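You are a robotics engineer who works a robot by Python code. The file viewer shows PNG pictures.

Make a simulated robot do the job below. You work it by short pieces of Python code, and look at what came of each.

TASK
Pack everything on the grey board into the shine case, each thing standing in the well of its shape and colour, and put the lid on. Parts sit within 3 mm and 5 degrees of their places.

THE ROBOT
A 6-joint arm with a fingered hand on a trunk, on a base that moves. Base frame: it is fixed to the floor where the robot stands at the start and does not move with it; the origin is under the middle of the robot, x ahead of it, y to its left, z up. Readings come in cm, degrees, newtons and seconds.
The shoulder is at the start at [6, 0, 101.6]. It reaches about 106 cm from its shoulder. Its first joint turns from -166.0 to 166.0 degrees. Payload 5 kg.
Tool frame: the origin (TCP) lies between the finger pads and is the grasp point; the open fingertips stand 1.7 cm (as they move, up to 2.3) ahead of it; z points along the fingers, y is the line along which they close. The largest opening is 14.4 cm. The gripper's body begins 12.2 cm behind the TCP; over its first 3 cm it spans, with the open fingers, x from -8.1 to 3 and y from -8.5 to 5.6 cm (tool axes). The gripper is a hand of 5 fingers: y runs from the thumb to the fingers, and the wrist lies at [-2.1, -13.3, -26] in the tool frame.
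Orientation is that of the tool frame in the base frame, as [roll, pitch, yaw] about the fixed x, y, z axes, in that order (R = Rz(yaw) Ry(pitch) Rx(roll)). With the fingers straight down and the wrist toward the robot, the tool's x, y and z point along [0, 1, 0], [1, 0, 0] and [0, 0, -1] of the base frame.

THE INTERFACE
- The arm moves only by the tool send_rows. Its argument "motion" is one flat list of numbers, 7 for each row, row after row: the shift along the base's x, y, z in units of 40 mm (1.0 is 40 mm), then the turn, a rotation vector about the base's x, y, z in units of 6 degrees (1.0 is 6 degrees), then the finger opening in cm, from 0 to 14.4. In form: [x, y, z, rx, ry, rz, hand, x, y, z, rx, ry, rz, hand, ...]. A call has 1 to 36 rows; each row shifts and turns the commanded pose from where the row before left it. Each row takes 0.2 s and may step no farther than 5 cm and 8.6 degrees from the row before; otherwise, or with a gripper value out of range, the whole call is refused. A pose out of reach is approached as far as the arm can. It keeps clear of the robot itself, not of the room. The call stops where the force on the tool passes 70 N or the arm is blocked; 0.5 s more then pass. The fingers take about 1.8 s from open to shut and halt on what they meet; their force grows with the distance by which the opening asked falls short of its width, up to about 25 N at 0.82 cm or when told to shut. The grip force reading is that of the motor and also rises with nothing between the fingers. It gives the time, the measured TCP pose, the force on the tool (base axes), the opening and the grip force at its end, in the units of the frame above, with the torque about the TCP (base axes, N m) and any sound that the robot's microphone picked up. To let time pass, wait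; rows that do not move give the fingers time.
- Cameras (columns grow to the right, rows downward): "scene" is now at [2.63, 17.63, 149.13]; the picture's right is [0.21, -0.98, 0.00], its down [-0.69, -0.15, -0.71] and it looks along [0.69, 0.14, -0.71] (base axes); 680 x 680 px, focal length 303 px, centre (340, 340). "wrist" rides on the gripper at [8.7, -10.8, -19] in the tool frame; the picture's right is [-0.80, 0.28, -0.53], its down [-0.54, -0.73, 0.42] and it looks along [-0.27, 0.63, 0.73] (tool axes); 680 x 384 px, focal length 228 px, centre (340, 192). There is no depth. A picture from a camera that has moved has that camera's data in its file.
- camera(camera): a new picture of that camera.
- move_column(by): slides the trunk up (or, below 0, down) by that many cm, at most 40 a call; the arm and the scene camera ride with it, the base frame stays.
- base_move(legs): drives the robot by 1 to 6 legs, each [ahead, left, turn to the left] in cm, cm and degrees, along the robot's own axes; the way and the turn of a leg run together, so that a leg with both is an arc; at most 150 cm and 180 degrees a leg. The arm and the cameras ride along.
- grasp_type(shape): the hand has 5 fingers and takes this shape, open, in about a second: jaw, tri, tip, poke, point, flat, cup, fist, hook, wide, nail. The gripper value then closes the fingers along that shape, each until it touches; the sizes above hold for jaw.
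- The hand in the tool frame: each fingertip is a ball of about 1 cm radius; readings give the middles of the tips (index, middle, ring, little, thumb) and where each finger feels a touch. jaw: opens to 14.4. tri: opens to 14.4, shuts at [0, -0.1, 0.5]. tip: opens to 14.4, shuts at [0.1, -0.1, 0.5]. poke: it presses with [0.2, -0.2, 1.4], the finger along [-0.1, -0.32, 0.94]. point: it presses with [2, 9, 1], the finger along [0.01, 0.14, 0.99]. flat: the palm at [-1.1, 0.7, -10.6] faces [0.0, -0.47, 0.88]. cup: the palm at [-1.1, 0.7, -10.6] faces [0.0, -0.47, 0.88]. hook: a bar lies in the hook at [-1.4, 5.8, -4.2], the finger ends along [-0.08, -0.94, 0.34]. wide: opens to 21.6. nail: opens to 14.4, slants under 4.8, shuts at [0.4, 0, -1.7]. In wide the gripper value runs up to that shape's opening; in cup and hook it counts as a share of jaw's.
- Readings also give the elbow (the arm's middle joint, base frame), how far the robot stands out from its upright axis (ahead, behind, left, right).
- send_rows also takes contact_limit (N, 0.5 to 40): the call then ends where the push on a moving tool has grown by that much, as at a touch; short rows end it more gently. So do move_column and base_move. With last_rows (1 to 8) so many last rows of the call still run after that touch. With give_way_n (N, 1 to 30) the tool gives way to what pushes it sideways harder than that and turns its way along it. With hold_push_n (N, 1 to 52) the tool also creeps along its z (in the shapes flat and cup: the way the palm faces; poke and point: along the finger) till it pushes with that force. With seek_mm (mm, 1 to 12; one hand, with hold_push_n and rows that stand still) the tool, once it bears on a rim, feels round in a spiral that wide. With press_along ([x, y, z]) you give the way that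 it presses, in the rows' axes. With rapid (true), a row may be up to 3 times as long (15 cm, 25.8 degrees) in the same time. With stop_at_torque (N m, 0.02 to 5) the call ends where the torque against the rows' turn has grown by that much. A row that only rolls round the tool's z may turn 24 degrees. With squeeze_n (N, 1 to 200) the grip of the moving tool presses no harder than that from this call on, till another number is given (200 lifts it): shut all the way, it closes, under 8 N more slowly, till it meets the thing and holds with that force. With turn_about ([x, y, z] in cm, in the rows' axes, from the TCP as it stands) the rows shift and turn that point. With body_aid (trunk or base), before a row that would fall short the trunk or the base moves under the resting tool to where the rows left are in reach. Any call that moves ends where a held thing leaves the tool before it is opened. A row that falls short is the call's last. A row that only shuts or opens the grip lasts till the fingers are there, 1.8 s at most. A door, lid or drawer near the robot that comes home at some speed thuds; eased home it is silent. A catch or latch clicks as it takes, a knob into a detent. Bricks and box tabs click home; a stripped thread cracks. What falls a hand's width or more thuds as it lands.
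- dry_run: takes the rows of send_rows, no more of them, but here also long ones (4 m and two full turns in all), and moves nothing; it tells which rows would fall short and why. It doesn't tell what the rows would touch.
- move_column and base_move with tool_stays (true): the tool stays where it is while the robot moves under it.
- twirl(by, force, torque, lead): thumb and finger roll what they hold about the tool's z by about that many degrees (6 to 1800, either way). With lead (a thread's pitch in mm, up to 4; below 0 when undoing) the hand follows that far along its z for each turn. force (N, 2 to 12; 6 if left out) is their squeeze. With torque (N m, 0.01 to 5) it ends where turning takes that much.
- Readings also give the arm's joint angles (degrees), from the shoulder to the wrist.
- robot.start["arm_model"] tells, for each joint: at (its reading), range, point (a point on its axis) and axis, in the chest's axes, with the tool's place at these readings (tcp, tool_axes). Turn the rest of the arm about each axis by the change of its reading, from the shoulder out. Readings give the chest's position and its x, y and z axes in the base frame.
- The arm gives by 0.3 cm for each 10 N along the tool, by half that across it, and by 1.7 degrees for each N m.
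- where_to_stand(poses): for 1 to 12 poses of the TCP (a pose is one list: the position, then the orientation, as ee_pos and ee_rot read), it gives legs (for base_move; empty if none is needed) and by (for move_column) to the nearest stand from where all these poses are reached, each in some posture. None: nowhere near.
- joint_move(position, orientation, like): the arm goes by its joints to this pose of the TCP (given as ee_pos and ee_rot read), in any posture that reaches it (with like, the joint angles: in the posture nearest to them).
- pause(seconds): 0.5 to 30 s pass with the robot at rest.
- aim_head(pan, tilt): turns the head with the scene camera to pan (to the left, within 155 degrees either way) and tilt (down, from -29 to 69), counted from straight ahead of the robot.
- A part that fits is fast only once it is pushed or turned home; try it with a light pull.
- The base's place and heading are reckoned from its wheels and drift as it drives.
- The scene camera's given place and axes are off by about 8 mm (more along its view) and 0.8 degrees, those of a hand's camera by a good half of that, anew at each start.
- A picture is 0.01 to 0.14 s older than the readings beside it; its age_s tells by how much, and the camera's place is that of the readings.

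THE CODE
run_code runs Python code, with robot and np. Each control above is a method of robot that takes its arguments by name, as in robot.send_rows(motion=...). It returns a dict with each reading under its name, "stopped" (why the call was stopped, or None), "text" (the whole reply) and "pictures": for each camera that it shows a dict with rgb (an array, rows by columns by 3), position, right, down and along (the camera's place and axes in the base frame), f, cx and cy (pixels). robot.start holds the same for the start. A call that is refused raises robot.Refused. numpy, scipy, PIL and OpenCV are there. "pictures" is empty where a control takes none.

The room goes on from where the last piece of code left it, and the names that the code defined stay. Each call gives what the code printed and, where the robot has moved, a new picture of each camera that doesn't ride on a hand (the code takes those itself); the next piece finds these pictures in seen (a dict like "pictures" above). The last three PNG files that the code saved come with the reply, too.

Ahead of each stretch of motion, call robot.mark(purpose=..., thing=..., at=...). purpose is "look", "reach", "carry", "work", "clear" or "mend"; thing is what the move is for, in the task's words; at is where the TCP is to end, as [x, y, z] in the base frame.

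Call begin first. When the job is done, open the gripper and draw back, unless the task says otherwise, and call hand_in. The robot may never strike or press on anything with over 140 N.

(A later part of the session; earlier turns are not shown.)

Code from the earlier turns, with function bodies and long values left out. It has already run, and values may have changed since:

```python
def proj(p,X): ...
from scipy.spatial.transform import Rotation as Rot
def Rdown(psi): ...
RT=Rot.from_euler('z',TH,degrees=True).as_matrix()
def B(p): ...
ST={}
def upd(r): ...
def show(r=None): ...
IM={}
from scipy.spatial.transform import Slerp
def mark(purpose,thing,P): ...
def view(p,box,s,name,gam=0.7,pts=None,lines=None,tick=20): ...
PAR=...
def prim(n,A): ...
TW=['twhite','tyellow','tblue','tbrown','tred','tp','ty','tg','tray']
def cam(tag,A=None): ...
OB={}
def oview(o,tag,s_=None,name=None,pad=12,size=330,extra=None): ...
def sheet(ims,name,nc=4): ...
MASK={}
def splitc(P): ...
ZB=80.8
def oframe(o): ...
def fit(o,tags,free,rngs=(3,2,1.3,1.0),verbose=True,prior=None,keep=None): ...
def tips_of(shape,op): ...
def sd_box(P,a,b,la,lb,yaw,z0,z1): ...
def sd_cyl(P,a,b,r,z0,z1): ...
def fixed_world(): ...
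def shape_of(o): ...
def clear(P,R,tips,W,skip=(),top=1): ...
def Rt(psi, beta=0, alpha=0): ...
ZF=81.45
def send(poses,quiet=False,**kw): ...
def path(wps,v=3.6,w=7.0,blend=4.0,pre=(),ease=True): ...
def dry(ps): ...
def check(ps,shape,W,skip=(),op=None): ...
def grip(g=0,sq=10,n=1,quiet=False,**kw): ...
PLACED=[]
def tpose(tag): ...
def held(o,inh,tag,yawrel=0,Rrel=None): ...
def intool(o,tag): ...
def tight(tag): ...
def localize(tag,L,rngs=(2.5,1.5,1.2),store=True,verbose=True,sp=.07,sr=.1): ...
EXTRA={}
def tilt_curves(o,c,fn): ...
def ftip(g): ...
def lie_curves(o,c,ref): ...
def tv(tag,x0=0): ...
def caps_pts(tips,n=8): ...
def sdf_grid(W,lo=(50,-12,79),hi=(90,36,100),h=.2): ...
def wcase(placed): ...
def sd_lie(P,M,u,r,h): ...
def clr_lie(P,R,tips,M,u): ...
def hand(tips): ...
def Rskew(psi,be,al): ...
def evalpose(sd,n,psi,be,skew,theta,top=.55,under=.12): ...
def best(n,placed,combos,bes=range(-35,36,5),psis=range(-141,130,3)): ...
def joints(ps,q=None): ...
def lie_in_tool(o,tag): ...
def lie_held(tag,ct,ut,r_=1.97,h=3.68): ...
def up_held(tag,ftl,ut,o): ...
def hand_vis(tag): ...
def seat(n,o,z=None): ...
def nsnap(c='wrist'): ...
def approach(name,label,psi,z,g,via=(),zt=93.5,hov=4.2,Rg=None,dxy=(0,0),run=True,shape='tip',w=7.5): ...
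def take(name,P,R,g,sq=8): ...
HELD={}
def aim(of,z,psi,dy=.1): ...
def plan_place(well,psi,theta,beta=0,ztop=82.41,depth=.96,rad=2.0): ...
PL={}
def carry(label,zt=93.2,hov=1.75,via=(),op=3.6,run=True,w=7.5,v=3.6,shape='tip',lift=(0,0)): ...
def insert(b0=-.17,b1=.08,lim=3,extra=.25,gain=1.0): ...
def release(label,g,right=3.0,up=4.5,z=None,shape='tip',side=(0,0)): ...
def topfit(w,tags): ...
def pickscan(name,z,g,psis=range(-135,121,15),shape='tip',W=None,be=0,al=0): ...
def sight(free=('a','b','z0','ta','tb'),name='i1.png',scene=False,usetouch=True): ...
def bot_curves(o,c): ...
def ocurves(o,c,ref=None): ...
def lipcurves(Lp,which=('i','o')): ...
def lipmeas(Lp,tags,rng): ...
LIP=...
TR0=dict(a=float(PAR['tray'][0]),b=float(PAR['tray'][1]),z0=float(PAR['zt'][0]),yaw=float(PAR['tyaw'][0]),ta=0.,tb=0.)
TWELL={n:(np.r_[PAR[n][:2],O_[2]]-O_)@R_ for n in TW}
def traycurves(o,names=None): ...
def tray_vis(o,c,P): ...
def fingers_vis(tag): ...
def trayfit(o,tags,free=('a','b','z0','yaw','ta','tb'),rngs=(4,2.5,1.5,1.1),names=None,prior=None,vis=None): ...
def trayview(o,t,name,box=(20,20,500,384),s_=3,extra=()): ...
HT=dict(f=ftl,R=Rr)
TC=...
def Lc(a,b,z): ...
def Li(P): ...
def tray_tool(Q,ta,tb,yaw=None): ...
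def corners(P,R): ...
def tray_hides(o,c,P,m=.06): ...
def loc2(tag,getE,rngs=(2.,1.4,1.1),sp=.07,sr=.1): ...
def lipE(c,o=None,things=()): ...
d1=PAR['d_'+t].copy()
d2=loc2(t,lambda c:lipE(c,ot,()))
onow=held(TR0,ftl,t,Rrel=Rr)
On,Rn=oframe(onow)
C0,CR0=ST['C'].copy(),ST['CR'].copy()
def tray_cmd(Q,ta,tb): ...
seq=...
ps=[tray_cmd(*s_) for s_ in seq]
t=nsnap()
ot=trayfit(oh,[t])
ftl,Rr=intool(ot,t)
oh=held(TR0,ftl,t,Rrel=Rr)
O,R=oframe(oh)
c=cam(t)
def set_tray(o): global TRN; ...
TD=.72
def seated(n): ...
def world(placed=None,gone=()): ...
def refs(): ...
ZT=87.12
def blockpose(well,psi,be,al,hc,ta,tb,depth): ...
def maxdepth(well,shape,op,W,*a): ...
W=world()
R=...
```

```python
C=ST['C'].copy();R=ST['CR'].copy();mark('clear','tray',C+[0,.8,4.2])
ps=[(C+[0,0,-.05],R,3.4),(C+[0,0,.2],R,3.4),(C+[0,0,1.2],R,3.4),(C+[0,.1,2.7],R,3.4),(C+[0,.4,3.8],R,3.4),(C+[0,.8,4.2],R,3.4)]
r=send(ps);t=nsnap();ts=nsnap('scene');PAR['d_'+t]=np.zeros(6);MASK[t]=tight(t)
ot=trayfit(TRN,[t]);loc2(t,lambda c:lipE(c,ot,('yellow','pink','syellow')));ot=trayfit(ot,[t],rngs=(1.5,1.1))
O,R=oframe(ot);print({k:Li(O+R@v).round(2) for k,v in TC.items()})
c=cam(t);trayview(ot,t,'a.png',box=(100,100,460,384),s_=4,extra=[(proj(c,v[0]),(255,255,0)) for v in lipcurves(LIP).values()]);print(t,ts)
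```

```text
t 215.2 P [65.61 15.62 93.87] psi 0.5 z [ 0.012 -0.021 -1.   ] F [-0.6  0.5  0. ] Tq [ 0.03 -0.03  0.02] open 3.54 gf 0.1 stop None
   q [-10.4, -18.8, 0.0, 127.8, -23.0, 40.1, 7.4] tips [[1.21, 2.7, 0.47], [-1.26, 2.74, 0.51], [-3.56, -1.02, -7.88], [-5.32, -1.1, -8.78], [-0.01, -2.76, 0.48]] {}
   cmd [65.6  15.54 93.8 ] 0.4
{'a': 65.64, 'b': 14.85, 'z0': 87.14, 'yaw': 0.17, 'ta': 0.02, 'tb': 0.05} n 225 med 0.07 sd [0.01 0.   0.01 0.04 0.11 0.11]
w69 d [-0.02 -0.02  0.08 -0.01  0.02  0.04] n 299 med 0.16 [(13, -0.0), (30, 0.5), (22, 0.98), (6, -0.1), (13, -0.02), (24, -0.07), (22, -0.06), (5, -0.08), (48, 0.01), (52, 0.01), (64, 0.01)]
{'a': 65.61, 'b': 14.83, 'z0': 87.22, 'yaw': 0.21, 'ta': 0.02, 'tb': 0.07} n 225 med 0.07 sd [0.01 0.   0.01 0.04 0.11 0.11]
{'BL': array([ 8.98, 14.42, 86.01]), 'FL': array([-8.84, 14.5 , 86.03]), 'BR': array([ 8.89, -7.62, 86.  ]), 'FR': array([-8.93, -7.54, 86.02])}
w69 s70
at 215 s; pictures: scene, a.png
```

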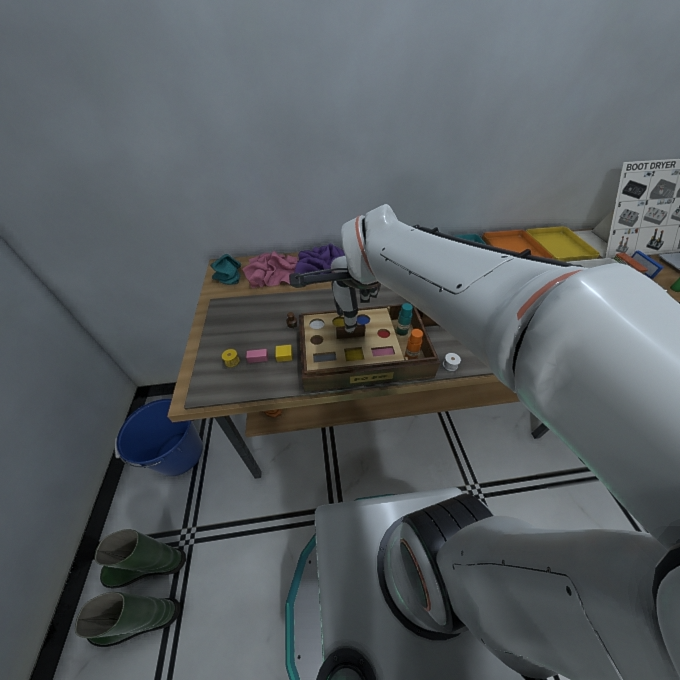

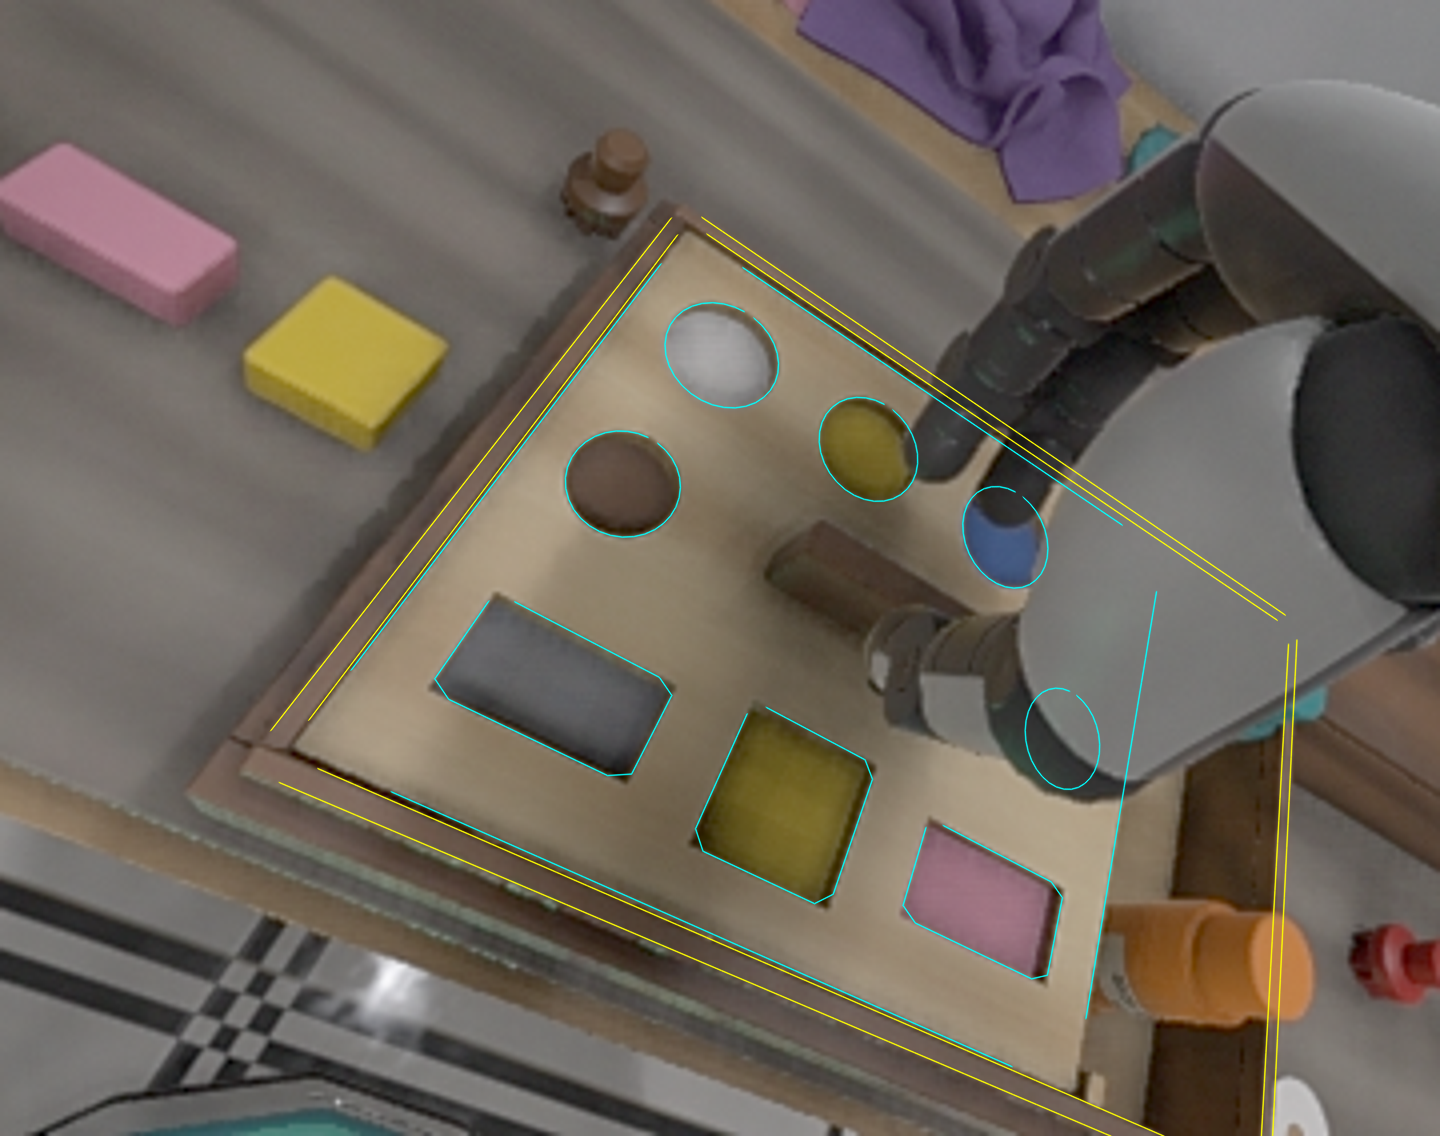

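```python
set_tray(dict(a=65.62,b=14.84,z0=87.17,yaw=.2,ta=0.,tb=0.));ZT=87.17
def refs(): return [n for n in TW if n not in PLACED and n!='tray']
def VIS(c,P):
    W=dict(world(),**EXTRA);D=c['position']-P;D/=np.linalg.norm(D,axis=1)[:,None]
    Q=P[:,None]+np.arange(.3,16,.25)[None,:,None]*D[:,None];ok=np.ones(len(P),bool)
    for n,s_ in W.items():
        if n in('board','insert','tray'): continue
        fn=sd_box if s_[0]=='box' else sd_cyl;d=fn(Q,*s_[1:]);d0=fn(P,*s_[1:])
        ok&=~((d<.1).any(1)&~((d0<.15)&(n in OB or n[:-1] in OB)))
    if c['cam']=='wrist': ok&=fingers_vis(c['tag'])(c,P)
    return ok
def approach2(name,label,Rg,z,g,zt=93.6,hov=3.6,shape='tip',run=True,via=(),w=7.5,free=None,back=1.5):
    o=OB[name];P=np.array([o['a'],o['b'],z]);C=ST['C'].copy();mark('reach',label,P);d=P[:2]-C[:2];d/=np.linalg.norm(d)
    wps=list(via) or [(np.r_[C[:2]+2.5*d,max(zt,C[2])],Slerp([0,1],Rot.from_matrix([ST['CR'],Rg]))(.1).as_matrix(),g)]
    ps=path(wps+[(np.r_[P[:2]-back*d,zt-1.],Rg,g),(P+[0,0,hov],Rg,g)],blend=3,w=w);ps=[(p,R,g) for p,R,_ in ps]
    print(len(ps),check(ps,shape,world()),dry(ps),joints(ps)[-1],'at grip',clear(P,Rg,tips_of(shape,g),world(),top=3))
    if not run: return ps
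    r=send(ps);t=nsnap();PAR['d_'+t]=np.zeros(6);MASK[t]=tight(t)
    fr=free or (['a','b']+(['yaw'] if o['k']=='rbox' else []))
    of=fit(o,[t],fr,keep=lambda c,P:fingers_vis(t)(c,P)&VIS(c,P));print(t,'moved by',np.round([of[k]-o[k] for k in fr],2),'tool-cmd',(tpose(t)[0]-ST['C']).round(2));sheet([oview(of,t,size=560,pad=40)],'i1.png',1);return of
for n in('pink','yellow'):
    print(fit(OB[n],['w66','w68','w69'],['a','b','yaw','la','lb','h']))
of=approach2('pink','pink block',Rdown(.5),83.38,3.6,shape='tri')
```

```text
{'k': 'rbox', 'a': 66.71, 'b': 38.36, 'lb': 4.92, 'la': 2.34, 'yaw': 0.49, 'h': 2.38, 'z0': 80.8, 'rho': 0.25, 'ins': 0.0} n 161 med 0.13 sd [0.01 0.02 0.23 0.02 0.03 0.04]
{'k': 'rbox', 'a': 66.70728741032897, 'b': 38.35948473402541, 'lb': 4.919022914247971, 'la': 2.3403122261732423, 'yaw': 0.49093801675255366, 'h': 2.37594343010076, 'z0': 80.8, 'rho': 0.25, 'ins': 0}
{'k': 'rbox', 'a': 66.76, 'b': 31.65, 'lb': 3.93, 'la': 3.57, 'yaw': 0.42, 'h': 2.36, 'z0': 80.8, 'rho': 0.25, 'ins': 0.0} n 155 med 0.13 sd [0.02 0.01 0.26 0.02 0.02 0.04]
{'k': 'rbox', 'a': 66.76356864728268, 'b': 31.6466638995341, 'lb': 3.9258790197020352, 'la': 3.567448006597484, 'yaw': 0.4224903221869469, 'h': 2.358069321872439, 'z0': 80.8, 'rho': 0.25, 'ins': 0}
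9 [(2.36, 'pink', 'f1d'), (2.36, 'trayh', 'f0d'), (3.89, 'lip_left', 'f1d'), (7.09, 'yellow', 'f1d')] ['every row is in reach'] [-40.   3. 116. -51.  44.  56.   0.] at grip [(0.73, 'board', 'f1d'), (0.73, 'pink', 'f1d'), (2.76, 'yellow', 'f1d')]
t 218.1 P [66.87 38.38 87.01] psi 0.6 z [ 0.007  0.007 -1.   ] F [ 0.9  0.1 -0.1] Tq [-0.03 -0.04 -0.04] open 3.77 gf 0.1 stop None
   q [-39.8, 2.8, 0.0, 116.7, -50.8, 42.4, 56.1] tips [[1.17, 2.82, 0.46], [-1.29, 2.8, 0.45], [-3.56, -1.02, -7.88], [-5.32, -1.1, -8.78], [0.04, -2.93, 0.43]] {}
   cmd [66.73 38.35 86.99] 0.5
{'k': 'rbox', 'a': 66.66, 'b': 38.33, 'lb': 4.9, 'la': 2.31, 'yaw': 0.64, 'h': 2.44, 'z0': 80.8, 'rho': 0.25, 'ins': 0.0} n 36 med 0.08 sd [0.01 0.02 0.46]
w71 moved by [-0.02 -0.02  0.03] tool-cmd [ 0.05 -0.03 -0.08]
at 218 s; pictures: scene, i1.png
```

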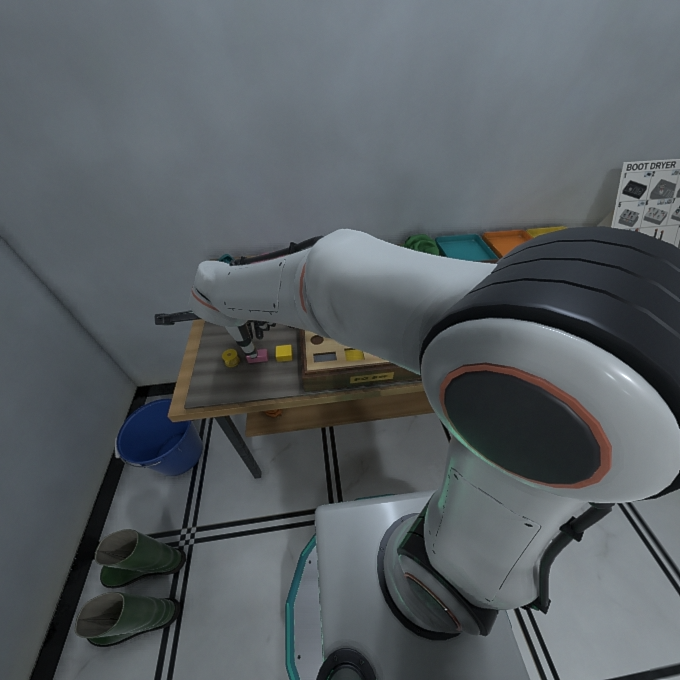

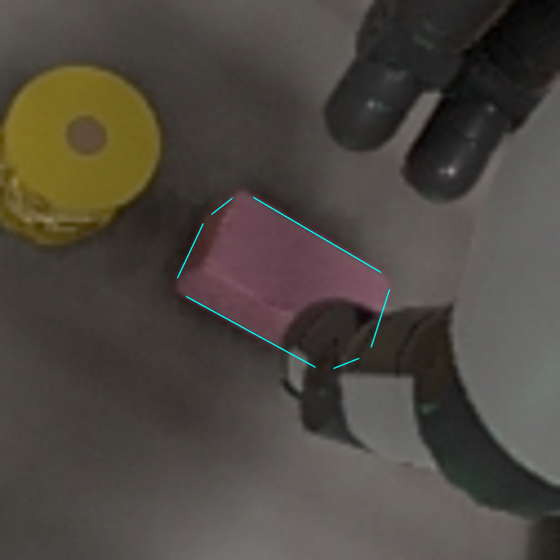

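```python
def take2(name,of,z,R,g,sq=8,free=None):
    OB.pop(name);P=np.array([of['a'],of['b'],z])+R@[0,.08,0];P[:2]-=(R@[0,0,.48])[:2];P[:2]-=.5*(tpose(list(IM)[-1])[0]-ST['C'])[:2]
    r=send(path([(P,R,g)],v=1.6),quiet=True);r=grip(0,sq)
    t=nsnap();PAR['d_'+t]=np.zeros(6);MASK[t]=tight(t)
    fr=free or (['a','b']+(['yaw'] if of['k']=='rbox' else []))
    o2=fit(of,[t],fr,keep=lambda c,P:fingers_vis(t)(c,P)&VIS(c,P),prior=dict(a=.2,b=.2,yaw=2));ftl,Rr=intool(o2,t);print(t,'in hand',ftl.round(2),Rot.from_matrix(Rdown(0)@Rr).as_rotvec(degrees=True).round(1))
    tc=r.get('touch')
    if tc and tc[0] and tc[4]: print('touch middle',np.round((np.array(tc[0])+tc[4])/2,2),'width %.2f'%(tc[0][1]-tc[4][1]))
    sheet([oview(o2,t,size=560,pad=20)],'i2.png',1);HELD.clear();HELD.update(o=o2,f=ftl,R=Rr);return o2
of.update(h=2.4,la=2.34,lb=4.92)
o2=take2('pink',of,83.33,Rdown(.55),3.4,8)
```

```text
t 220.9 P [66.74 38.38 83.28] psi 0.7 z [ 0.005  0.005 -1.   ] F [-0.2 -0.2  1.1] Tq [-0.01 -0.03 -0.04] open 2.2 gf 7.8 stop None
   q [-40.0, 5.6, 0.0, 119.1, -54.5, 38.1, 63.4] tips [[1.32, 2.0, 0.55], [-1.2, 2.02, 0.51], [-3.49, -0.97, -8.54], [-5.07, -1.04, -9.55], [0.02, -2.16, 0.42]] {'touch': [[1.21, 1.17, 0.39], [-1.19, 1.25, 0.52], None, None, [0.01, -1.22, 0.4]]}
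   cmd [66.72 38.37 83.3 ] 0.6
{'k': 'rbox', 'a': 66.76, 'b': 38.35, 'lb': 4.92, 'la': 2.34, 'yaw': 1.34, 'h': 2.4, 'z0': 80.8, 'rho': 0.25, 'ins': 0.0} n 32 med 0.11 sd [0.01 0.01 0.47]
w72 in hand [-0.09 -0.01  2.48] [-0.3  0.3  0.7]
touch middle [ 0.61 -0.03  0.4 ] width 2.39
at 221 s; pictures: scene, i2.png
```

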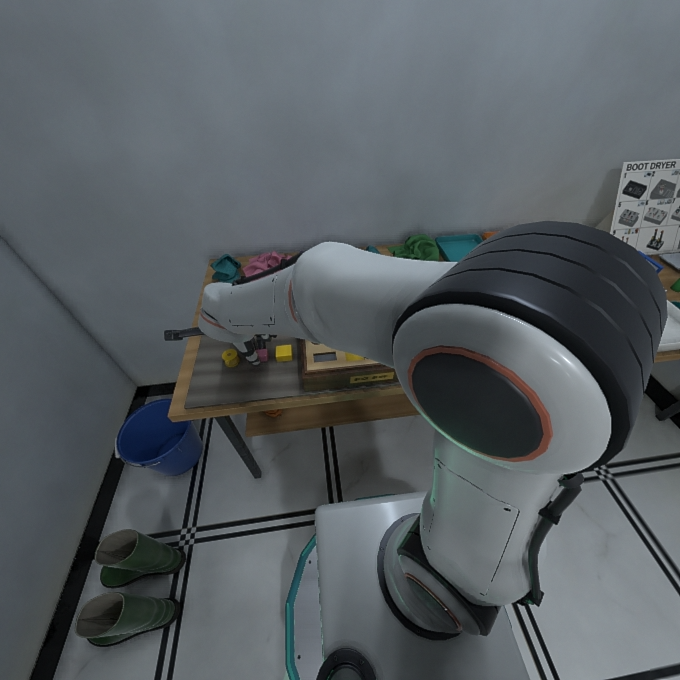

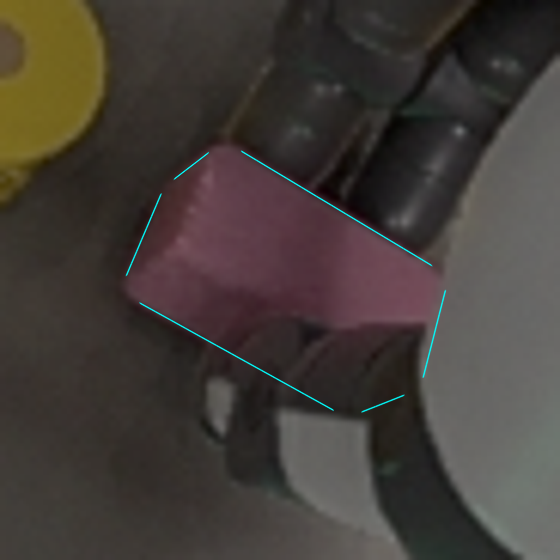

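```python
def bdims(well): return PAR[well][2]-.2,PAR[well][3]-.2
def block_at(well,s_,ta,tb,oa=0,ob=0):
    """block's frame with its lowest corner s_ under the tray's top; centred in the well at the rim's height"""
    la,lb=bdims(well);_,Ro=oframe(dict(a=0,b=0,z0=0,ta=ta,tb=tb,yaw=PAR['tyaw'][0]))
    low=min((Ro@[sa*la/2,sb*lb/2,0])[2] for sa in(1,-1) for sb in(1,-1));z=ZT-s_-low;u=Ro[:,2]
    return np.array([PAR[well][0]+oa,PAR[well][1]+ob,z])-np.r_[u[:2],0]*max(0,ZT-z)*.5,Ro
def tool_for(O,Ro): R=Ro@HELD['R'].T;return O-R@HELD['f'],R
def thing_room(ps,W):
    o=HELD['o'];t_=np.linspace(0,6.28,16)
    pts=np.c_[o['r']*np.cos(t_),o['r']*np.sin(t_),0*t_] if 'r' in o else np.array([[sa*o['la']/2,sb*o['lb']/2,0] for sa in(-1,0,1) for sb in(-1,0,1)])
    pts=pts@HELD['R'].T+HELD['f'];pp=[(ST['C'],ST['CR'],0)]+ps;pp=pp[1:]+[((a[0]+b[0])/2,b[1],0) for a,b in zip(pp[:-1],pp[1:])]
    return min((round(float((sd_box if s_[0]=='box' else sd_cyl)(pts@R.T+p,*s_[1:]).min()),2),n) for p,R,_ in pp for n,s_ in W.items() if n not in('board','insert','tray'))
def carry2(label,Ph,Rh,Pf,zt=93.6,op=2.3,shape='tip',run=True,via=(),w=7.5,v=3.6,lift=(0,0),back=1.2):
    C=ST['C'].copy();mark('carry',label,Pf);d=Ph[:2]-C[:2];d/=np.linalg.norm(d)
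    ps=path([([C[0]+lift[0],C[1]+lift[1],zt],None,0)]+list(via)+[(np.r_[Ph[:2]-back*d,zt],Rh,0),(Ph+[0,0,1.6],Rh,0),(Ph,Rh,0)],v=v,w=w,blend=2.5);ps=[(p,R,0) for p,R,_ in ps];W=world()
    print(len(ps),check(ps,shape,W,op=op),'thing',thing_room(ps,W),dry(ps),joints(ps)[-1])
    if not run: return ps
    return send(ps)
def wloc(t,o):
    oh=held(o,HELD['f'],t,Rrel=HELD['R']) if 'd_'+t in PAR else None
    if oh is None: PAR['d_'+t]=np.zeros(6);oh=held(o,HELD['f'],t,Rrel=HELD['R'])
    EXTRA['wj']=('cyl',oh['a'],oh['b'],oh['r']+.4,oh['z0']-.2,oh['z0']+o['h']+.3) if 'r' in o else ('box',oh['a'],oh['b'],o['la']+.7,o['lb']+.7,oh['yaw'],oh['z0']-.3,oh['z0']+o['h']+.4)
    MASK[t]=tight(t);localize(t,refs(),sp=.1,sr=.15);EXTRA.clear();return held(o,HELD['f'],t,Rrel=HELD['R'])
def sightb(well,name='i1.png',prior=None,scene=False):
    t=nsnap();o=HELD['o'];oh=wloc(t,o)
    of=fit(oh,[t],['a','b','z0','yaw','ta','tb'],prior=prior or dict(a=.15,b=.15,z0=.05,ta=.7,tb=.7,yaw=1.),keep=fingers_vis(t))
    f,Rr=intool(of,t);tc=ST['r'].get('touch');dy=0
    if tc and tc[0] and tc[4]:
        ti=np.array(tc[0]) if not tc[1] else (np.array(tc[0])+tc[1])/2
        m=(ti+tc[4])/2;ax=Rr[:,2];dy=m[1]-(f+ax*(m[2]-f[2])/ax[2])[1];f=f+[0,.3*dy,0]
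    print(t,'in hand',f.round(2),'was',HELD['f'].round(2),'touch dy %.2f'%dy,'turn in hand',Rot.from_matrix(Rr@HELD['R'].T).as_rotvec(degrees=True).round(1),'tool-cmd',(tpose(t)[0]-ST['C']).round(2))
    HELD.update(f=f,R=Rr);of=held(o,f,t,Rrel=Rr);PL.update(well=well,of=of,tag=t);print('from the well',np.round([of['a']-PAR[well][0],of['b']-PAR[well][1],of['z0']-ZT],2),{k:round(of[k],1) for k in('yaw','ta','tb')})
    sheet([oview(of,t,size=600,pad=25,extra=[(proj(cam(t),l),(255,255,0)) for l in splitc(prim(well,PAR)[0])])],name,1);return of
PL.clear();PL.update(ta=4,tb=-6)
Ph,Rh=tool_for(*block_at('tp',-.6,4,-6,.14,.14));Pf,Rf=tool_for(*block_at('tp',.72,4,-6))
print(clear(Pf,Rf,tips_of('tri',2.75),world(),top=4))
r=carry2('pink block',Ph,Rh,Pf,op=2.2,shape='tri');of=sightb('tp')
```

```text
[(0.1, 'lip_front', 'td'), (0.18, 'tray', 'td'), (0.9, 'wall_front', 'td'), (1.43, 'ledge_front', 'td')]
14 [(1.34, 'trayh', 'f1d'), (1.46, 'lip_front', 'td'), (1.58, 'board', 'f1d'), (3.54, 'yellow', 'f1d'), (4.35, 'lip_left', 'f1d')] thing (1.12, 'trayh') ["would fall short: row 11, 12, 13 (row 11: the arm would meet the robot's body; short by 1.3 cm and 0.0 degrees; no clear posture reaches the last pose from here; it does with the base -7.1 cm ahead and 7.1 to the left; it does with the tool turned by [-4.0, 14.0, 1.0] degrees about the base axes; with body_aid the robot looks for a place from which the rows are in reach)"] [  9. -32. 144.  13.  31. -30.   0.]
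t 224.3 P [61.55 15.37 93.61] psi -0.4 z [ 0.086  0.059 -0.995] F [-0.  -1.   0.3] Tq [-0.   -0.01 -0.03] open 2.11 gf 8.4 stop None
   q [-8.2, -29.6, 0.0, 137.8, -15.1, 34.8, 5.0] tips [[1.32, 2.0, 0.55], [-1.29, 1.93, 0.34], [-3.56, -0.56, -9.34], [-5.25, -0.84, -9.96], [0.02, -2.16, 0.42]] {'touch': [[1.33, 1.25, 0.5], [-1.29, 1.18, 0.54], None, None, [0.01, -1.17, 0.39]]}
   cmd [60.4   9.9  91.31] -0.6
Traceback (most recent call last):
  File "code48", line 7, in localize
    P,Tn=prim2(n,PAR,c);ok,q,nr,G=measure(c,P,Tn,rng,MASK.get(tag,True))
         ~~~~~^^^^^^^^^
  File "code20", line 11, in prim2
    return prim(n,A)
  File "code13", line 55, in prim
    if n in('tp','ty','tg','tray'): return rect([*A[n][:2],A['zt'][0]],*A[n][2:],A['tyaw'][0],n=6 if n!='tray' else 16)
                                           ~~~~^^^^^^^^^^^^^^^^^^^^^^^^^^^^^^^^^^^^^^^^^^^^^^^^^^^^^^^^^^^^^^^^^^^^^^^^
  File "code13", line 33, in rect
    C=corners(c,la,lb,yaw);L=[seg(C[i],C[(i+1)%4],n,m) for i in sides]
TypeError: corners() takes 2 positional arguments but 4 were given
at 224 s; pictures: scene
```

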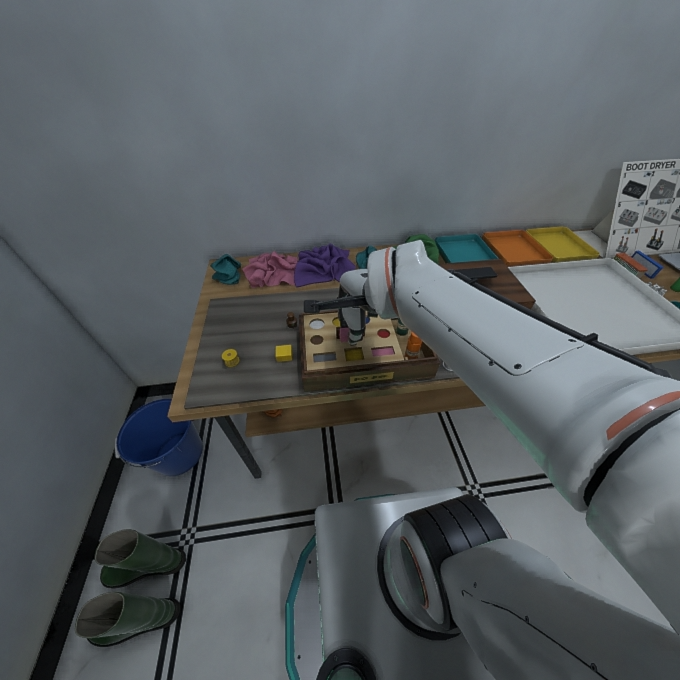

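```python
def corners(c,la,lb,yaw):
    R=Rot.from_euler('z',yaw,degrees=True).as_matrix()
    return np.asarray(c,float)+np.array([[la/2,lb/2,0],[la/2,-lb/2,0],[-la/2,-lb/2,0],[-la/2,lb/2,0]])@R.T
print(robot.dry_run(motion=[0,0,0,0,0,0,0])['text'][:400])
dz=robot.dry_run(motion=[0,0,0,0,0,0,0]);print({k:v for k,v in dz.items() if k not in('text','pictures')})
ST['C']=ST['P'].copy();ST['CR']=ST['R'].copy()
def dry1(P,R): return dry([(P,R,0)])[0][:230]
for tb in(-6,0,3,6):
    for s_ in(-2.2,-.6,.7):
        P,R=tool_for(*block_at('tp',s_,4,tb));print('tp',tb,s_,joints([(P,R,0)]*3)[-1],dry1(P,R))
for be in(12,):
    for tb in(-7,):
        for d_ in(-4,-.6,.5):
            P,R=blockpose('ty',0,be,0,2.3,2.5,tb,d_);print('ty',d_,joints([(P,R,0)]*3)[-1],dry1(P,R))
for d_ in(-4,.6):
    P,R=blockpose('tg',-90,0,0,2.1,4,5,d_);print('tg',d_,joints([(P,R,0)]*4)[-1],dry1(P,R))
```

```text
every row is in reach
fingertips at the last pose, as now bent (base frame): [[55.9, 34.6, 93.2], [56.7, 32.1, 93.1], [54.2, 28.3, 102.5], [54.4, 26.6, 103.1], [52.4, 32.2, 93.0]]
{'stopped': None, 'every row is in reach': '', 'fingertips at the last pose, as now bent (base frame)': [[55.9, 34.6, 93.2], [56.7, 32.1, 93.1], [54.2, 28.3, 102.5], [54.4, 26.6, 103.1], [52.4, 32.2, 93.0]]}
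tp -6 -2.2 [  9. -33. 143.  11.  34. -29.   0.] would fall short: row 1 (row 1: the arm would meet the robot's body; short by 7.5 cm and 2.0 degrees; the last pose is in reach with the trunk moved by -35.0 cm; with body_aid the robot looks for a place from which the rows are in
tp -6 -0.6 [  9. -32. 144.  13.  31. -30.   0.] would fall short: row 1 (row 1: the arm would meet the robot's body; short by 7.8 cm and 2.0 degrees; no clear posture reaches the last pose from here; it does with the base -7.1 cm ahead and 7.1 to the left; it does with the tool
tp -6 0.7 [  9. -31. 146.  15.  28. -32.   0.] would fall short: row 1 (row 1: the arm would meet the robot's body; short by 8.3 cm and 2.0 degrees; no clear posture reaches the last pose from here; it does with the base 0.0 cm ahead and 10.0 to the left; it does with the tool
tp 0 -2.2 [  8. -28. 137.   4.  40. -26.   0.] would fall short: row 1 (row 1: the arm would meet the robot's body; short by 5.9 cm and 3.0 degrees; another posture of the arm reaches the last pose; with body_aid the robot looks for a place from which the rows are in reach)
tp 0 -0.6 [  8. -27. 139.   6.  37. -26.   0.] every row is in reach
tp 0 0.7 [  8. -27. 141.   7.  35. -27.   0.] every row is in reach
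tp 3 -2.2 [  8. -26. 135.   1.  44. -25.   0.] every row is in reach
tp 3 -0.6 [  8. -25. 136.   3.  41. -25.   0.] every row is in reach
tp 3 0.7 [  8. -24. 138.   4.  39. -25.   0.] every row is in reach
tp 6 -2.2 [  8. -23. 132.  -2.  48. -24.   0.] every row is in reach
tp 6 -0.6 [  8. -22. 134.  -0.  45. -24.   0.] every row is in reach
tp 6 0.7 [  8. -22. 135.   1.  42. -24.   0.] every row is in reach
ty -4 [-21. -32. 139. -49.  45.  29.   0.] would fall short: row 1 (row 1: the arm would meet the robot's body; short by 1.8 cm and 13.0 degrees; the last pose is in reach with the trunk moved by 5.0 cm; with body_aid the robot looks for a place from which the rows are in 
ty -0.6 [-21. -30. 143. -52.  40.  36.   0.] would fall short: row 1 (row 1: the arm would meet the robot's body; short by 2.6 cm and 11.0 degrees; another posture of the arm reaches the last pose; with body_aid the robot looks for a place from which the rows are in reach)
ty 0.5 [-21. -29. 144. -53.  38.  39.   0.] every row is in reach
tg -4 [-32.   5. 102. -64. 116.  84.   0.] every row is in reach
tg 0.6 [-32.   7. 107. -60. 108.  91.   0.] every row is in reach
at 224 s; pictures: scene
```

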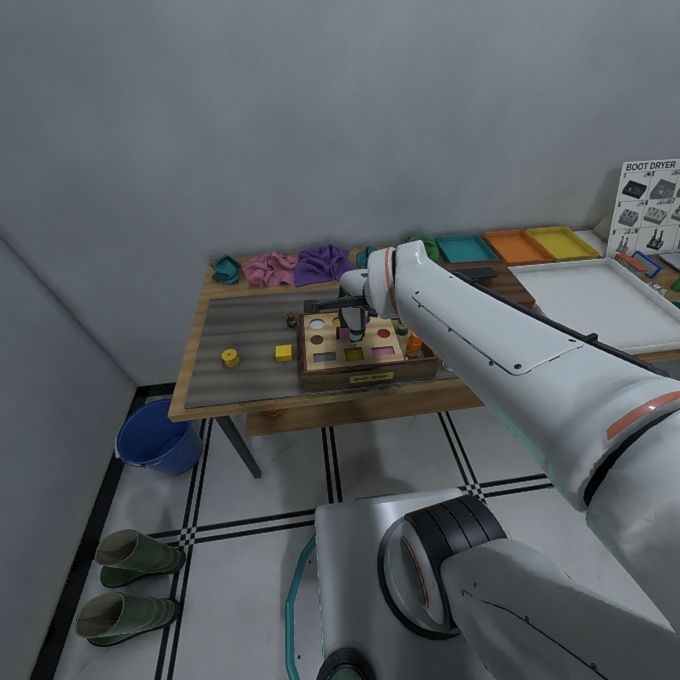

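```python
t0=nsnap();oh=wloc(t0,HELD['o']);ts0=nsnap('scene')
mark('carry','pink block',Pf)
r=upd(robot.base_move(legs=[[-6,0,0]],tool_stays=True));show();print(r['text'])
t1=nsnap();ts1=nsnap('scene');print(t0,ts0,t1,ts1)
```

```text
w74 d [ 0.01  0.06 -0.02 -0.01 -0.02 -0.03] n 132 med 0.09
t 226.2 P [61.29 15.31 93.41] psi -0.8 z [ 0.091  0.063 -0.994] F [ 0.5 -0.3 -0.8] Tq [-0.03  0.02  0.03] open 2.11 gf 7.5 stop None
   q [-6.7, -18.8, 0.0, 130.2, -12.7, 30.5, 4.6] tips [[1.32, 2.0, 0.55], [-1.29, 1.93, 0.34], [-3.56, -0.56, -9.34], [-5.25, -0.84, -9.96], [0.02, -2.16, 0.42]] {'touch': [[1.36, 1.18, 0.54], [-1.27, 1.16, 0.54], None, None, [-0.01, -1.23, 0.39]]}
clock: 226.2
ee_pos: [54.14, 32.56, 93.41]
ee_rot: [174.8, -3.7, 106.5]
wrist_force: [0.6, -0.1, -0.8]
ft_torque: [-0.03, 0.01, 0.03]
opening: 2.11
gripper_force: 7.5
shape: tri
fingertips: [[1.32, 2.0, 0.55], [-1.29, 1.93, 0.34], [-3.56, -0.56, -9.34], [-5.25, -0.84, -9.96], [0.02, -2.16, 0.42]]
touch: [[1.36, 1.18, 0.54], [-1.27, 1.16, 0.54], -, -, [-0.01, -1.23, 0.39]]
joint angles: [-6.7, -18.8, 0.0, 130.2, -12.7, 30.5, 4.6]
elbow: [3.66, 8.56, 129.22]
trunk travel left (down, up): [-35.5, 23.5]
robot x, y, heading: [5.16, 10.48, 17.2]
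stands out: [60.6, 31.9, 31.9, 31.9]
chest position: [5.3, 9.98, 94.56]
chest axes: [[0.9558, 0.2941, -0.0004], [-0.2941, 0.9558, -0.0005], [0.0002, 0.0006, 1.0]]
head pan, tilt: [-7.1, 48.0]
w74 s75 w76 s77
at 226 s; pictures: scene
```

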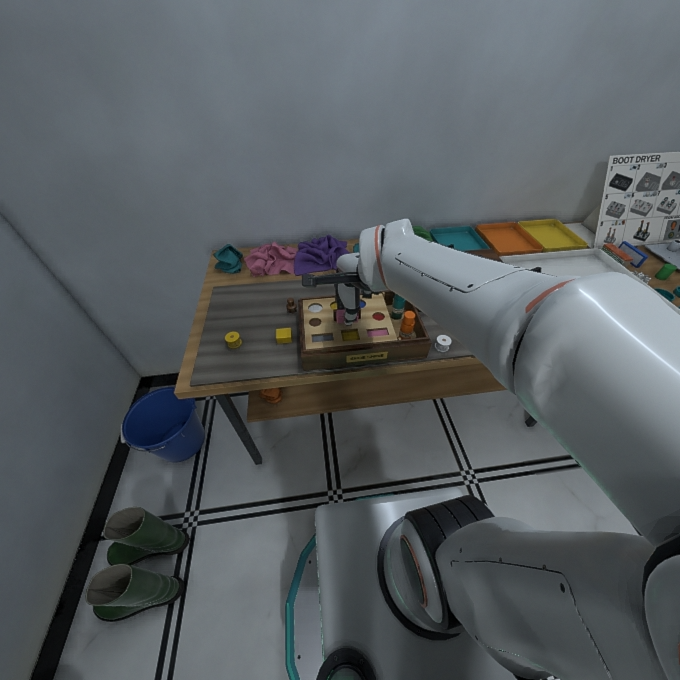

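```python
MASK[t1]=tight(t1);oh=held(HELD['o'],HELD['f'],t1,Rrel=HELD['R'])
EXTRA['wj']=('box',oh['a'],oh['b'],3.1,5.7,oh['yaw'],oh['z0']-.3,oh['z0']+2.8)
d=localize(t1,refs(),rngs=(4,2.5,1.5,1.2),sp=.3,sr=.3);EXTRA.clear()
for tt in(ts0,ts1): localize(tt,['twhite','tbrown','tg','ty','tp','tred'],rngs=(2,1.5,1.2),sp=.3,sr=.03)
print(IM[t1]['P'],ST['P'])
c=cam(t1);view(c,(100,60,460,384),3.5,'a.png',gam=.6,tick=0,lines=[proj(c,l) for n in TW for l in splitc(prim(n,PAR)[0])]);
print(robot.dry_run(motion=[0,0,0,0,0,0,0])['text'][:300]);print((B(ST['P'])+RT@ST['R']@np.array(ST['r']['fingertips']).T.reshape(3,5)[:,0]).round(2),(B(ST['P'])+RT@ST['R']@np.array(ST['r']['fingertips'][4])).round(2))
```

```text
w76 d [ 0.16 -0.01 -0.09 -0.08 -0.05  0.02] n 128 med 0.07
s75 d [-0.03  0.06  0.01  0.   -0.   -0.  ] n 168 med 0.10
s77 d [ 0.01  0.07  0.01  0.   -0.   -0.  ] n 168 med 0.11
[61.21171607 15.45698902 93.57608884] [61.29396219 15.30827876 93.41      ]
every row is in reach
fingertips at the last pose, as now bent (base frame): [[55.7, 34.5, 93.2], [56.4, 32.0, 93.1], [53.9, 28.2, 102.4], [54.2, 26.4, 103.0], [52.2, 32.1, 92.9]]
[55.72 34.43 93.13] [52.1  32.02 92.8 ]
at 226 s; pictures: scene, a.png
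```

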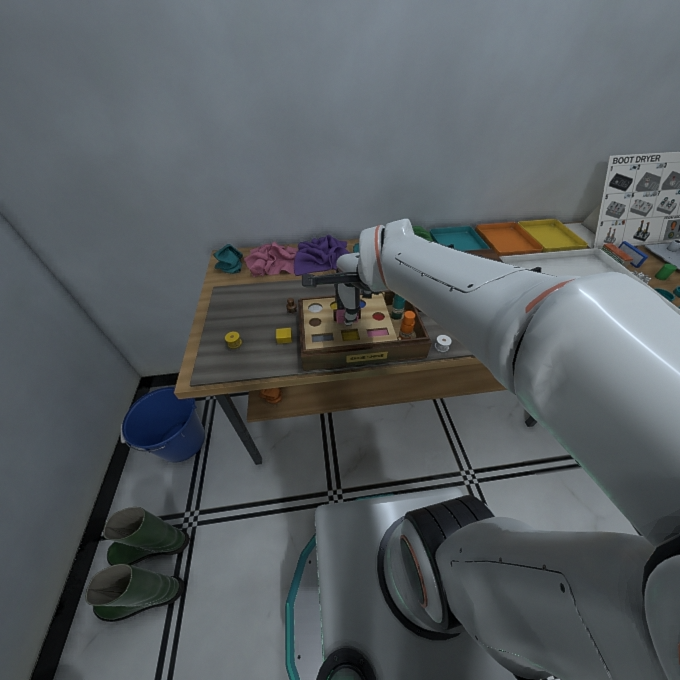

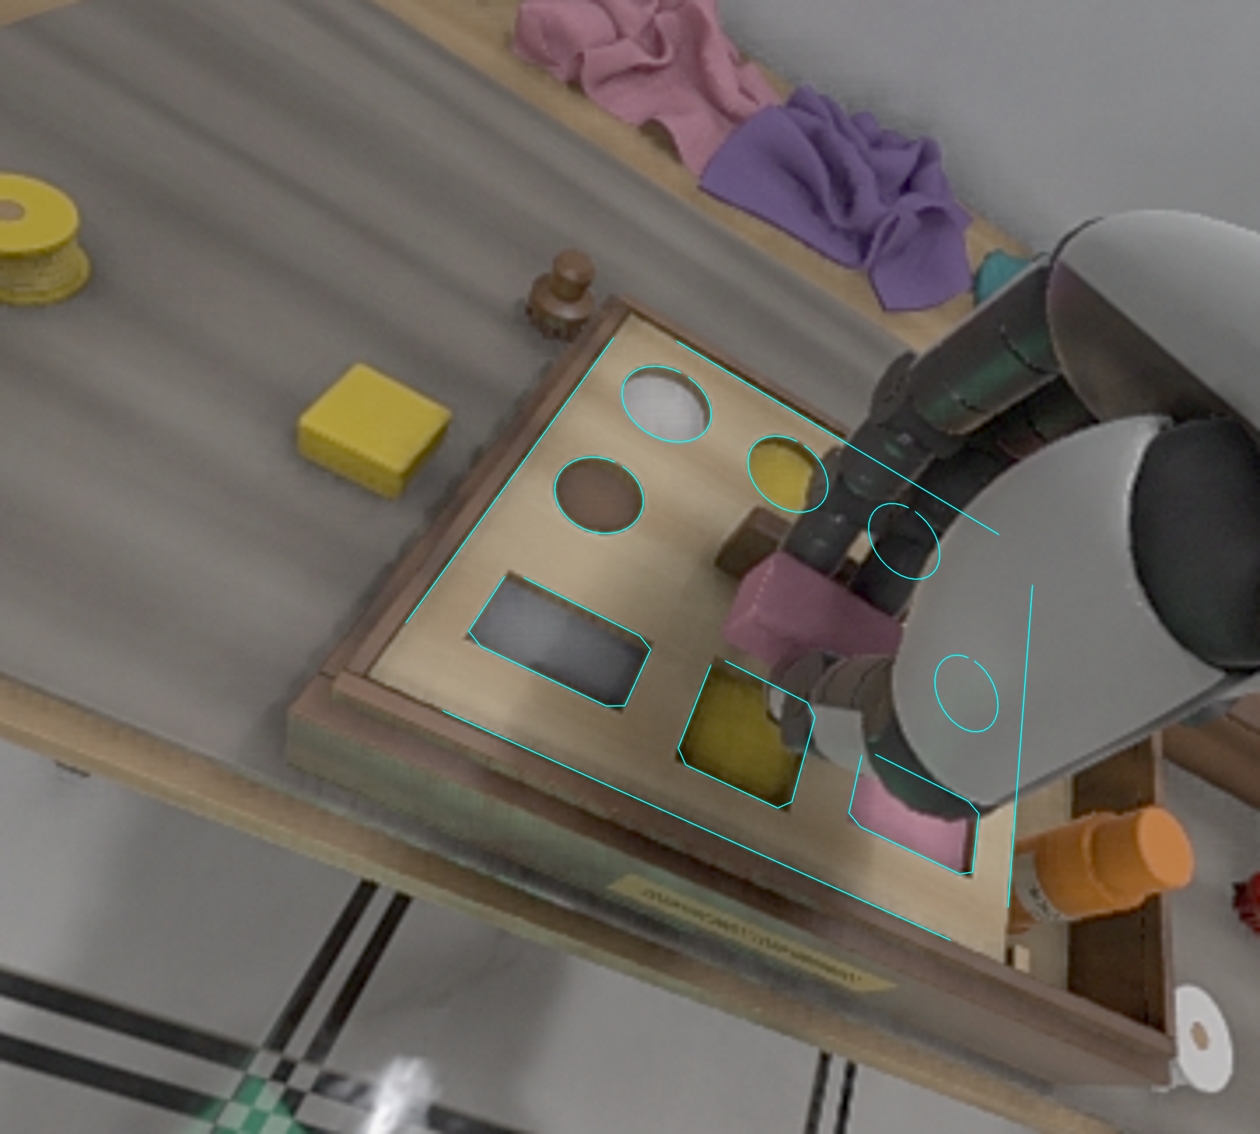

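```python
ST['C']=np.array([61.35,15.40,93.48]);ST['CR']=ST['R'].copy()
_send0=send
def send(poses,quiet=False,**kw):
    if len(poses)>2:
        tx=dry(poses)[0]
        if 'every row is in reach' not in tx: raise RuntimeError('not sent: '+tx)
    return _send0(poses,quiet,**kw)
Ph,Rh=tool_for(*block_at('tp',-.6,4,-6,.14,.14));Pf,Rf=tool_for(*block_at('tp',.72,4,-6))
mark('carry','pink block',Pf)
ps=path([(Ph+[0,.6,2.6],Rh,0),(Ph,Rh,0)],v=2.6,blend=2.5);ps=[(p,R,0) for p,R,_ in ps]
print(len(ps),check(ps,'tri',world(),op=2.2),thing_room(ps,world()),dry(ps+[(Pf,Rf,0)]),joints(ps)[-1])
r=send(ps);of=sightb('tp')
```

```text
5 [(1.46, 'lip_front', 'td'), (1.73, 'trayh', 'f1d')] (2.45, 'lip_front') ['every row is in reach'] [  7. -20. 136.  14.  26. -28.   0.]
t 227.6 P [59.9   8.02 90.5 ] psi -0.7 z [ 0.11   0.074 -0.991] F [-1.1 -0.1  0.1] Tq [ 0.05 -0.01  0.01] open 2.11 gf 8.2 stop None
   q [7.3, -20.0, 0.0, 135.9, 14.3, 26.0, -28.1] tips [[1.32, 2.0, 0.55], [-1.29, 1.93, 0.34], [-3.56, -0.56, -9.34], [-5.25, -0.84, -9.96], [0.02, -2.16, 0.42]] {'touch': [[1.31, 1.16, 0.5], [-1.33, 1.23, 0.47], None, None, [-0.02, -1.19, 0.32]]}
   cmd [59.98  8.06 90.53] -0.7
w78 d [ 0.03 -0.04 -0.04 -0.05 -0.04  0.02] n 163 med 0.07
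{'k': 'rbox', 'a': 60.29, 'b': 8.18, 'lb': 4.92, 'la': 2.34, 'yaw': -0.11, 'h': 2.4, 'z0': 88.11, 'rho': 0.25, 'ins': 0.0, 'ta': 3.92, 'tb': -5.87} n 34 med 0.07 sd [0.04 0.02 0.05 0.57 0.65 0.68]
w78 in hand [-0.08 -0.04  2.47] was [-0.09 -0.01  2.48] touch dy 0.04 turn in hand [0.1 0.1 0.2] tool-cmd [0.08 0.02 0.04]
from the well [0.17 0.15 0.94] {'yaw': -0.1, 'ta': 3.9, 'tb': -5.9}
at 228 s; pictures: scene, i1.png
```

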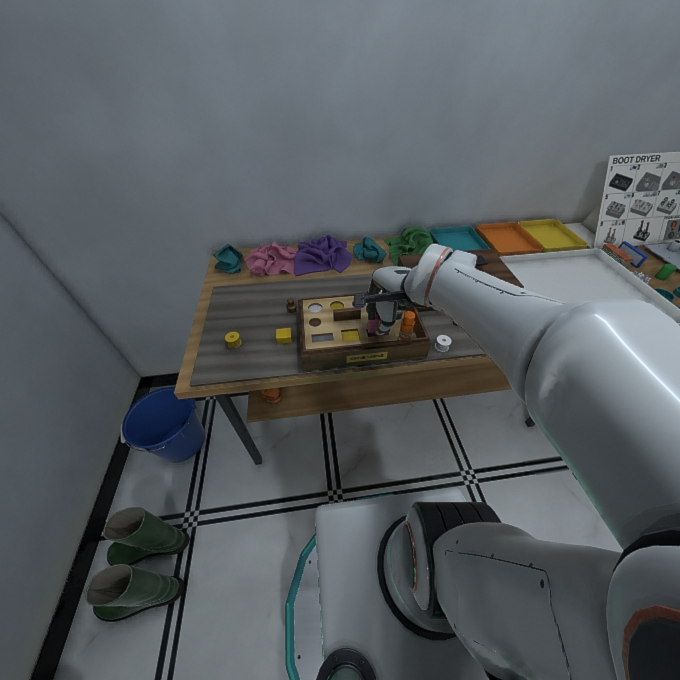

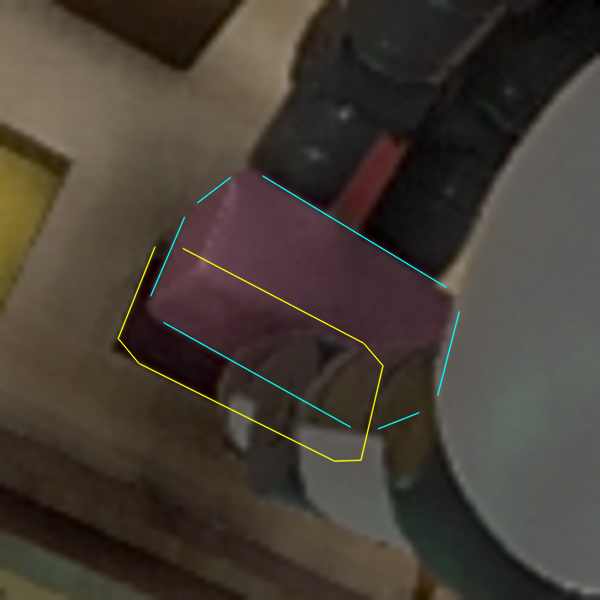

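```python
def rigid_cmd(of):
    On,Rn=oframe(of);C0,CR0=ST['C'].copy(),ST['CR'].copy()
    def f(O,Ro): M=Ro@Rn.T;return (O+M@(C0-On),M@CR0,0)
    return f
def bcorners(of):
    O,R=oframe(of);w=PL['well'];la,lb=bdims(w);Rw=Rot.from_euler('z',PAR['tyaw'][0],degrees=True).as_matrix()
    return {k:((O+R@[sa*la/2,sb*lb/2,0]-[*PAR[w][:2],ZT])@Rw).round(2) for k,sa,sb in(('BL',1,1),('FL',-1,1),('BR',1,-1),('FR',-1,-1))}
def insertb(ta,tb,smax=.72,level=.6,inw=.13,over=.03,lim=3,extra=.08,run=True):
    w=PL['well'];cmd=rigid_cmd(PL['of']);la,lb=bdims(w);ha=la*abs(np.sin(np.radians(tb)));hb=lb*abs(np.sin(np.radians(ta)));sa=-np.sign(tb);sb=np.sign(ta);ps=[]
    for s_ in[-.32,-.1]+list(np.arange(.04,smax-.03,.11)):
        oa=np.interp(s_,[.06,max(ha,.16),ha+hb+.1],[inw,-over,-over*.3]);ob=np.interp(s_,[.06,max(hb,.16),ha+hb+.1],[inw,-over,-over*.3])
        ps.append(cmd(*block_at(w,s_,ta,tb,sa*oa,sb*ob)))
    for k,s_ in((level*.33,smax-.02),(level*.67,smax),(level,smax),(level,smax+extra)): ps.append(cmd(*block_at(w,s_,ta*(1-k),tb*(1-k))))
    if not run: return ps
    r=send(ps,contact_limit=lim);t=nsnap();oh=wloc(t,HELD['o'])
    of=fit(oh,[t],['a','b','z0','yaw','ta','tb'],prior=dict(a=.1,b=.1,z0=.1,ta=1.5,tb=1.,yaw=1.),keep=lambda c,P:fingers_vis(t)(c,P)&(P[:,2]>ZT+.1));PL['of']=of;print(t,bcorners(of))
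    sheet([oview(oh,t,size=600,pad=25,extra=[(proj(cam(t),l),(255,255,0)) for l in splitc(prim(w,PAR)[0])]),oview(oh,t,size=600,pad=25)*0+view(cam(t),tuple(int(x) for x in np.r_[proj(cam(t),np.array([[*PAR[w][:2],ZT+1]]))[0]-50,proj(cam(t),np.array([[*PAR[w][:2],ZT+1]]))[0].astype(int)-50+100]),6,None,gam=.5,tick=0)[:600,:600]],'i1.png',2);return r
r=insertb(4,-6)
```

```text
t 230.4 P [60.02  7.99 89.25] psi -0.2 z [ 0.075  0.057 -0.996] F [ 0.  -0.3  1.1] Tq [-0.    0.06  0.05] open 2.2 gf 7.9 stop stopped in row 12: the force on the tool changed by as much as was asked; the commanded pose now lies on the row's line, as far along as the tool got
   q [6.8, -18.1, 0.0, 135.6, 11.7, 26.1, -26.5] tips [[1.33, 1.94, 0.48], [-1.29, 1.93, 0.34], [-3.56, -0.56, -9.34], [-5.25, -0.84, -9.96], [0.02, -2.16, 0.42]] {'touch': [[1.15, 1.13, 0.41], [-1.25, 1.21, 0.52], None, None, [0.1, -1.57, 0.55]]}
   cmd [59.87  7.94 89.17] -0.4
w79 d [ 0.15  0.01  0.04 -0.01 -0.05 -0.05] n 160 med 0.08
{'k': 'rbox', 'a': 60.11, 'b': 7.99, 'lb': 4.92, 'la': 2.34, 'yaw': 0.77, 'h': 2.4, 'z0': 86.76, 'rho': 0.25, 'ins': 0.0, 'ta': 3.28, 'tb': -4.05} n 23 med 0.05 sd [0.06 0.04 0.08 0.85 1.15 1.  ]
w79 {'BL': array([ 1.14,  2.47, -0.19]), 'FL': array([-1.24,  2.45, -0.36]), 'BR': array([ 1.2 , -2.52, -0.47]), 'FR': array([-1.18, -2.54, -0.64])}
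at 230 s; pictures: scene, i1.png
```

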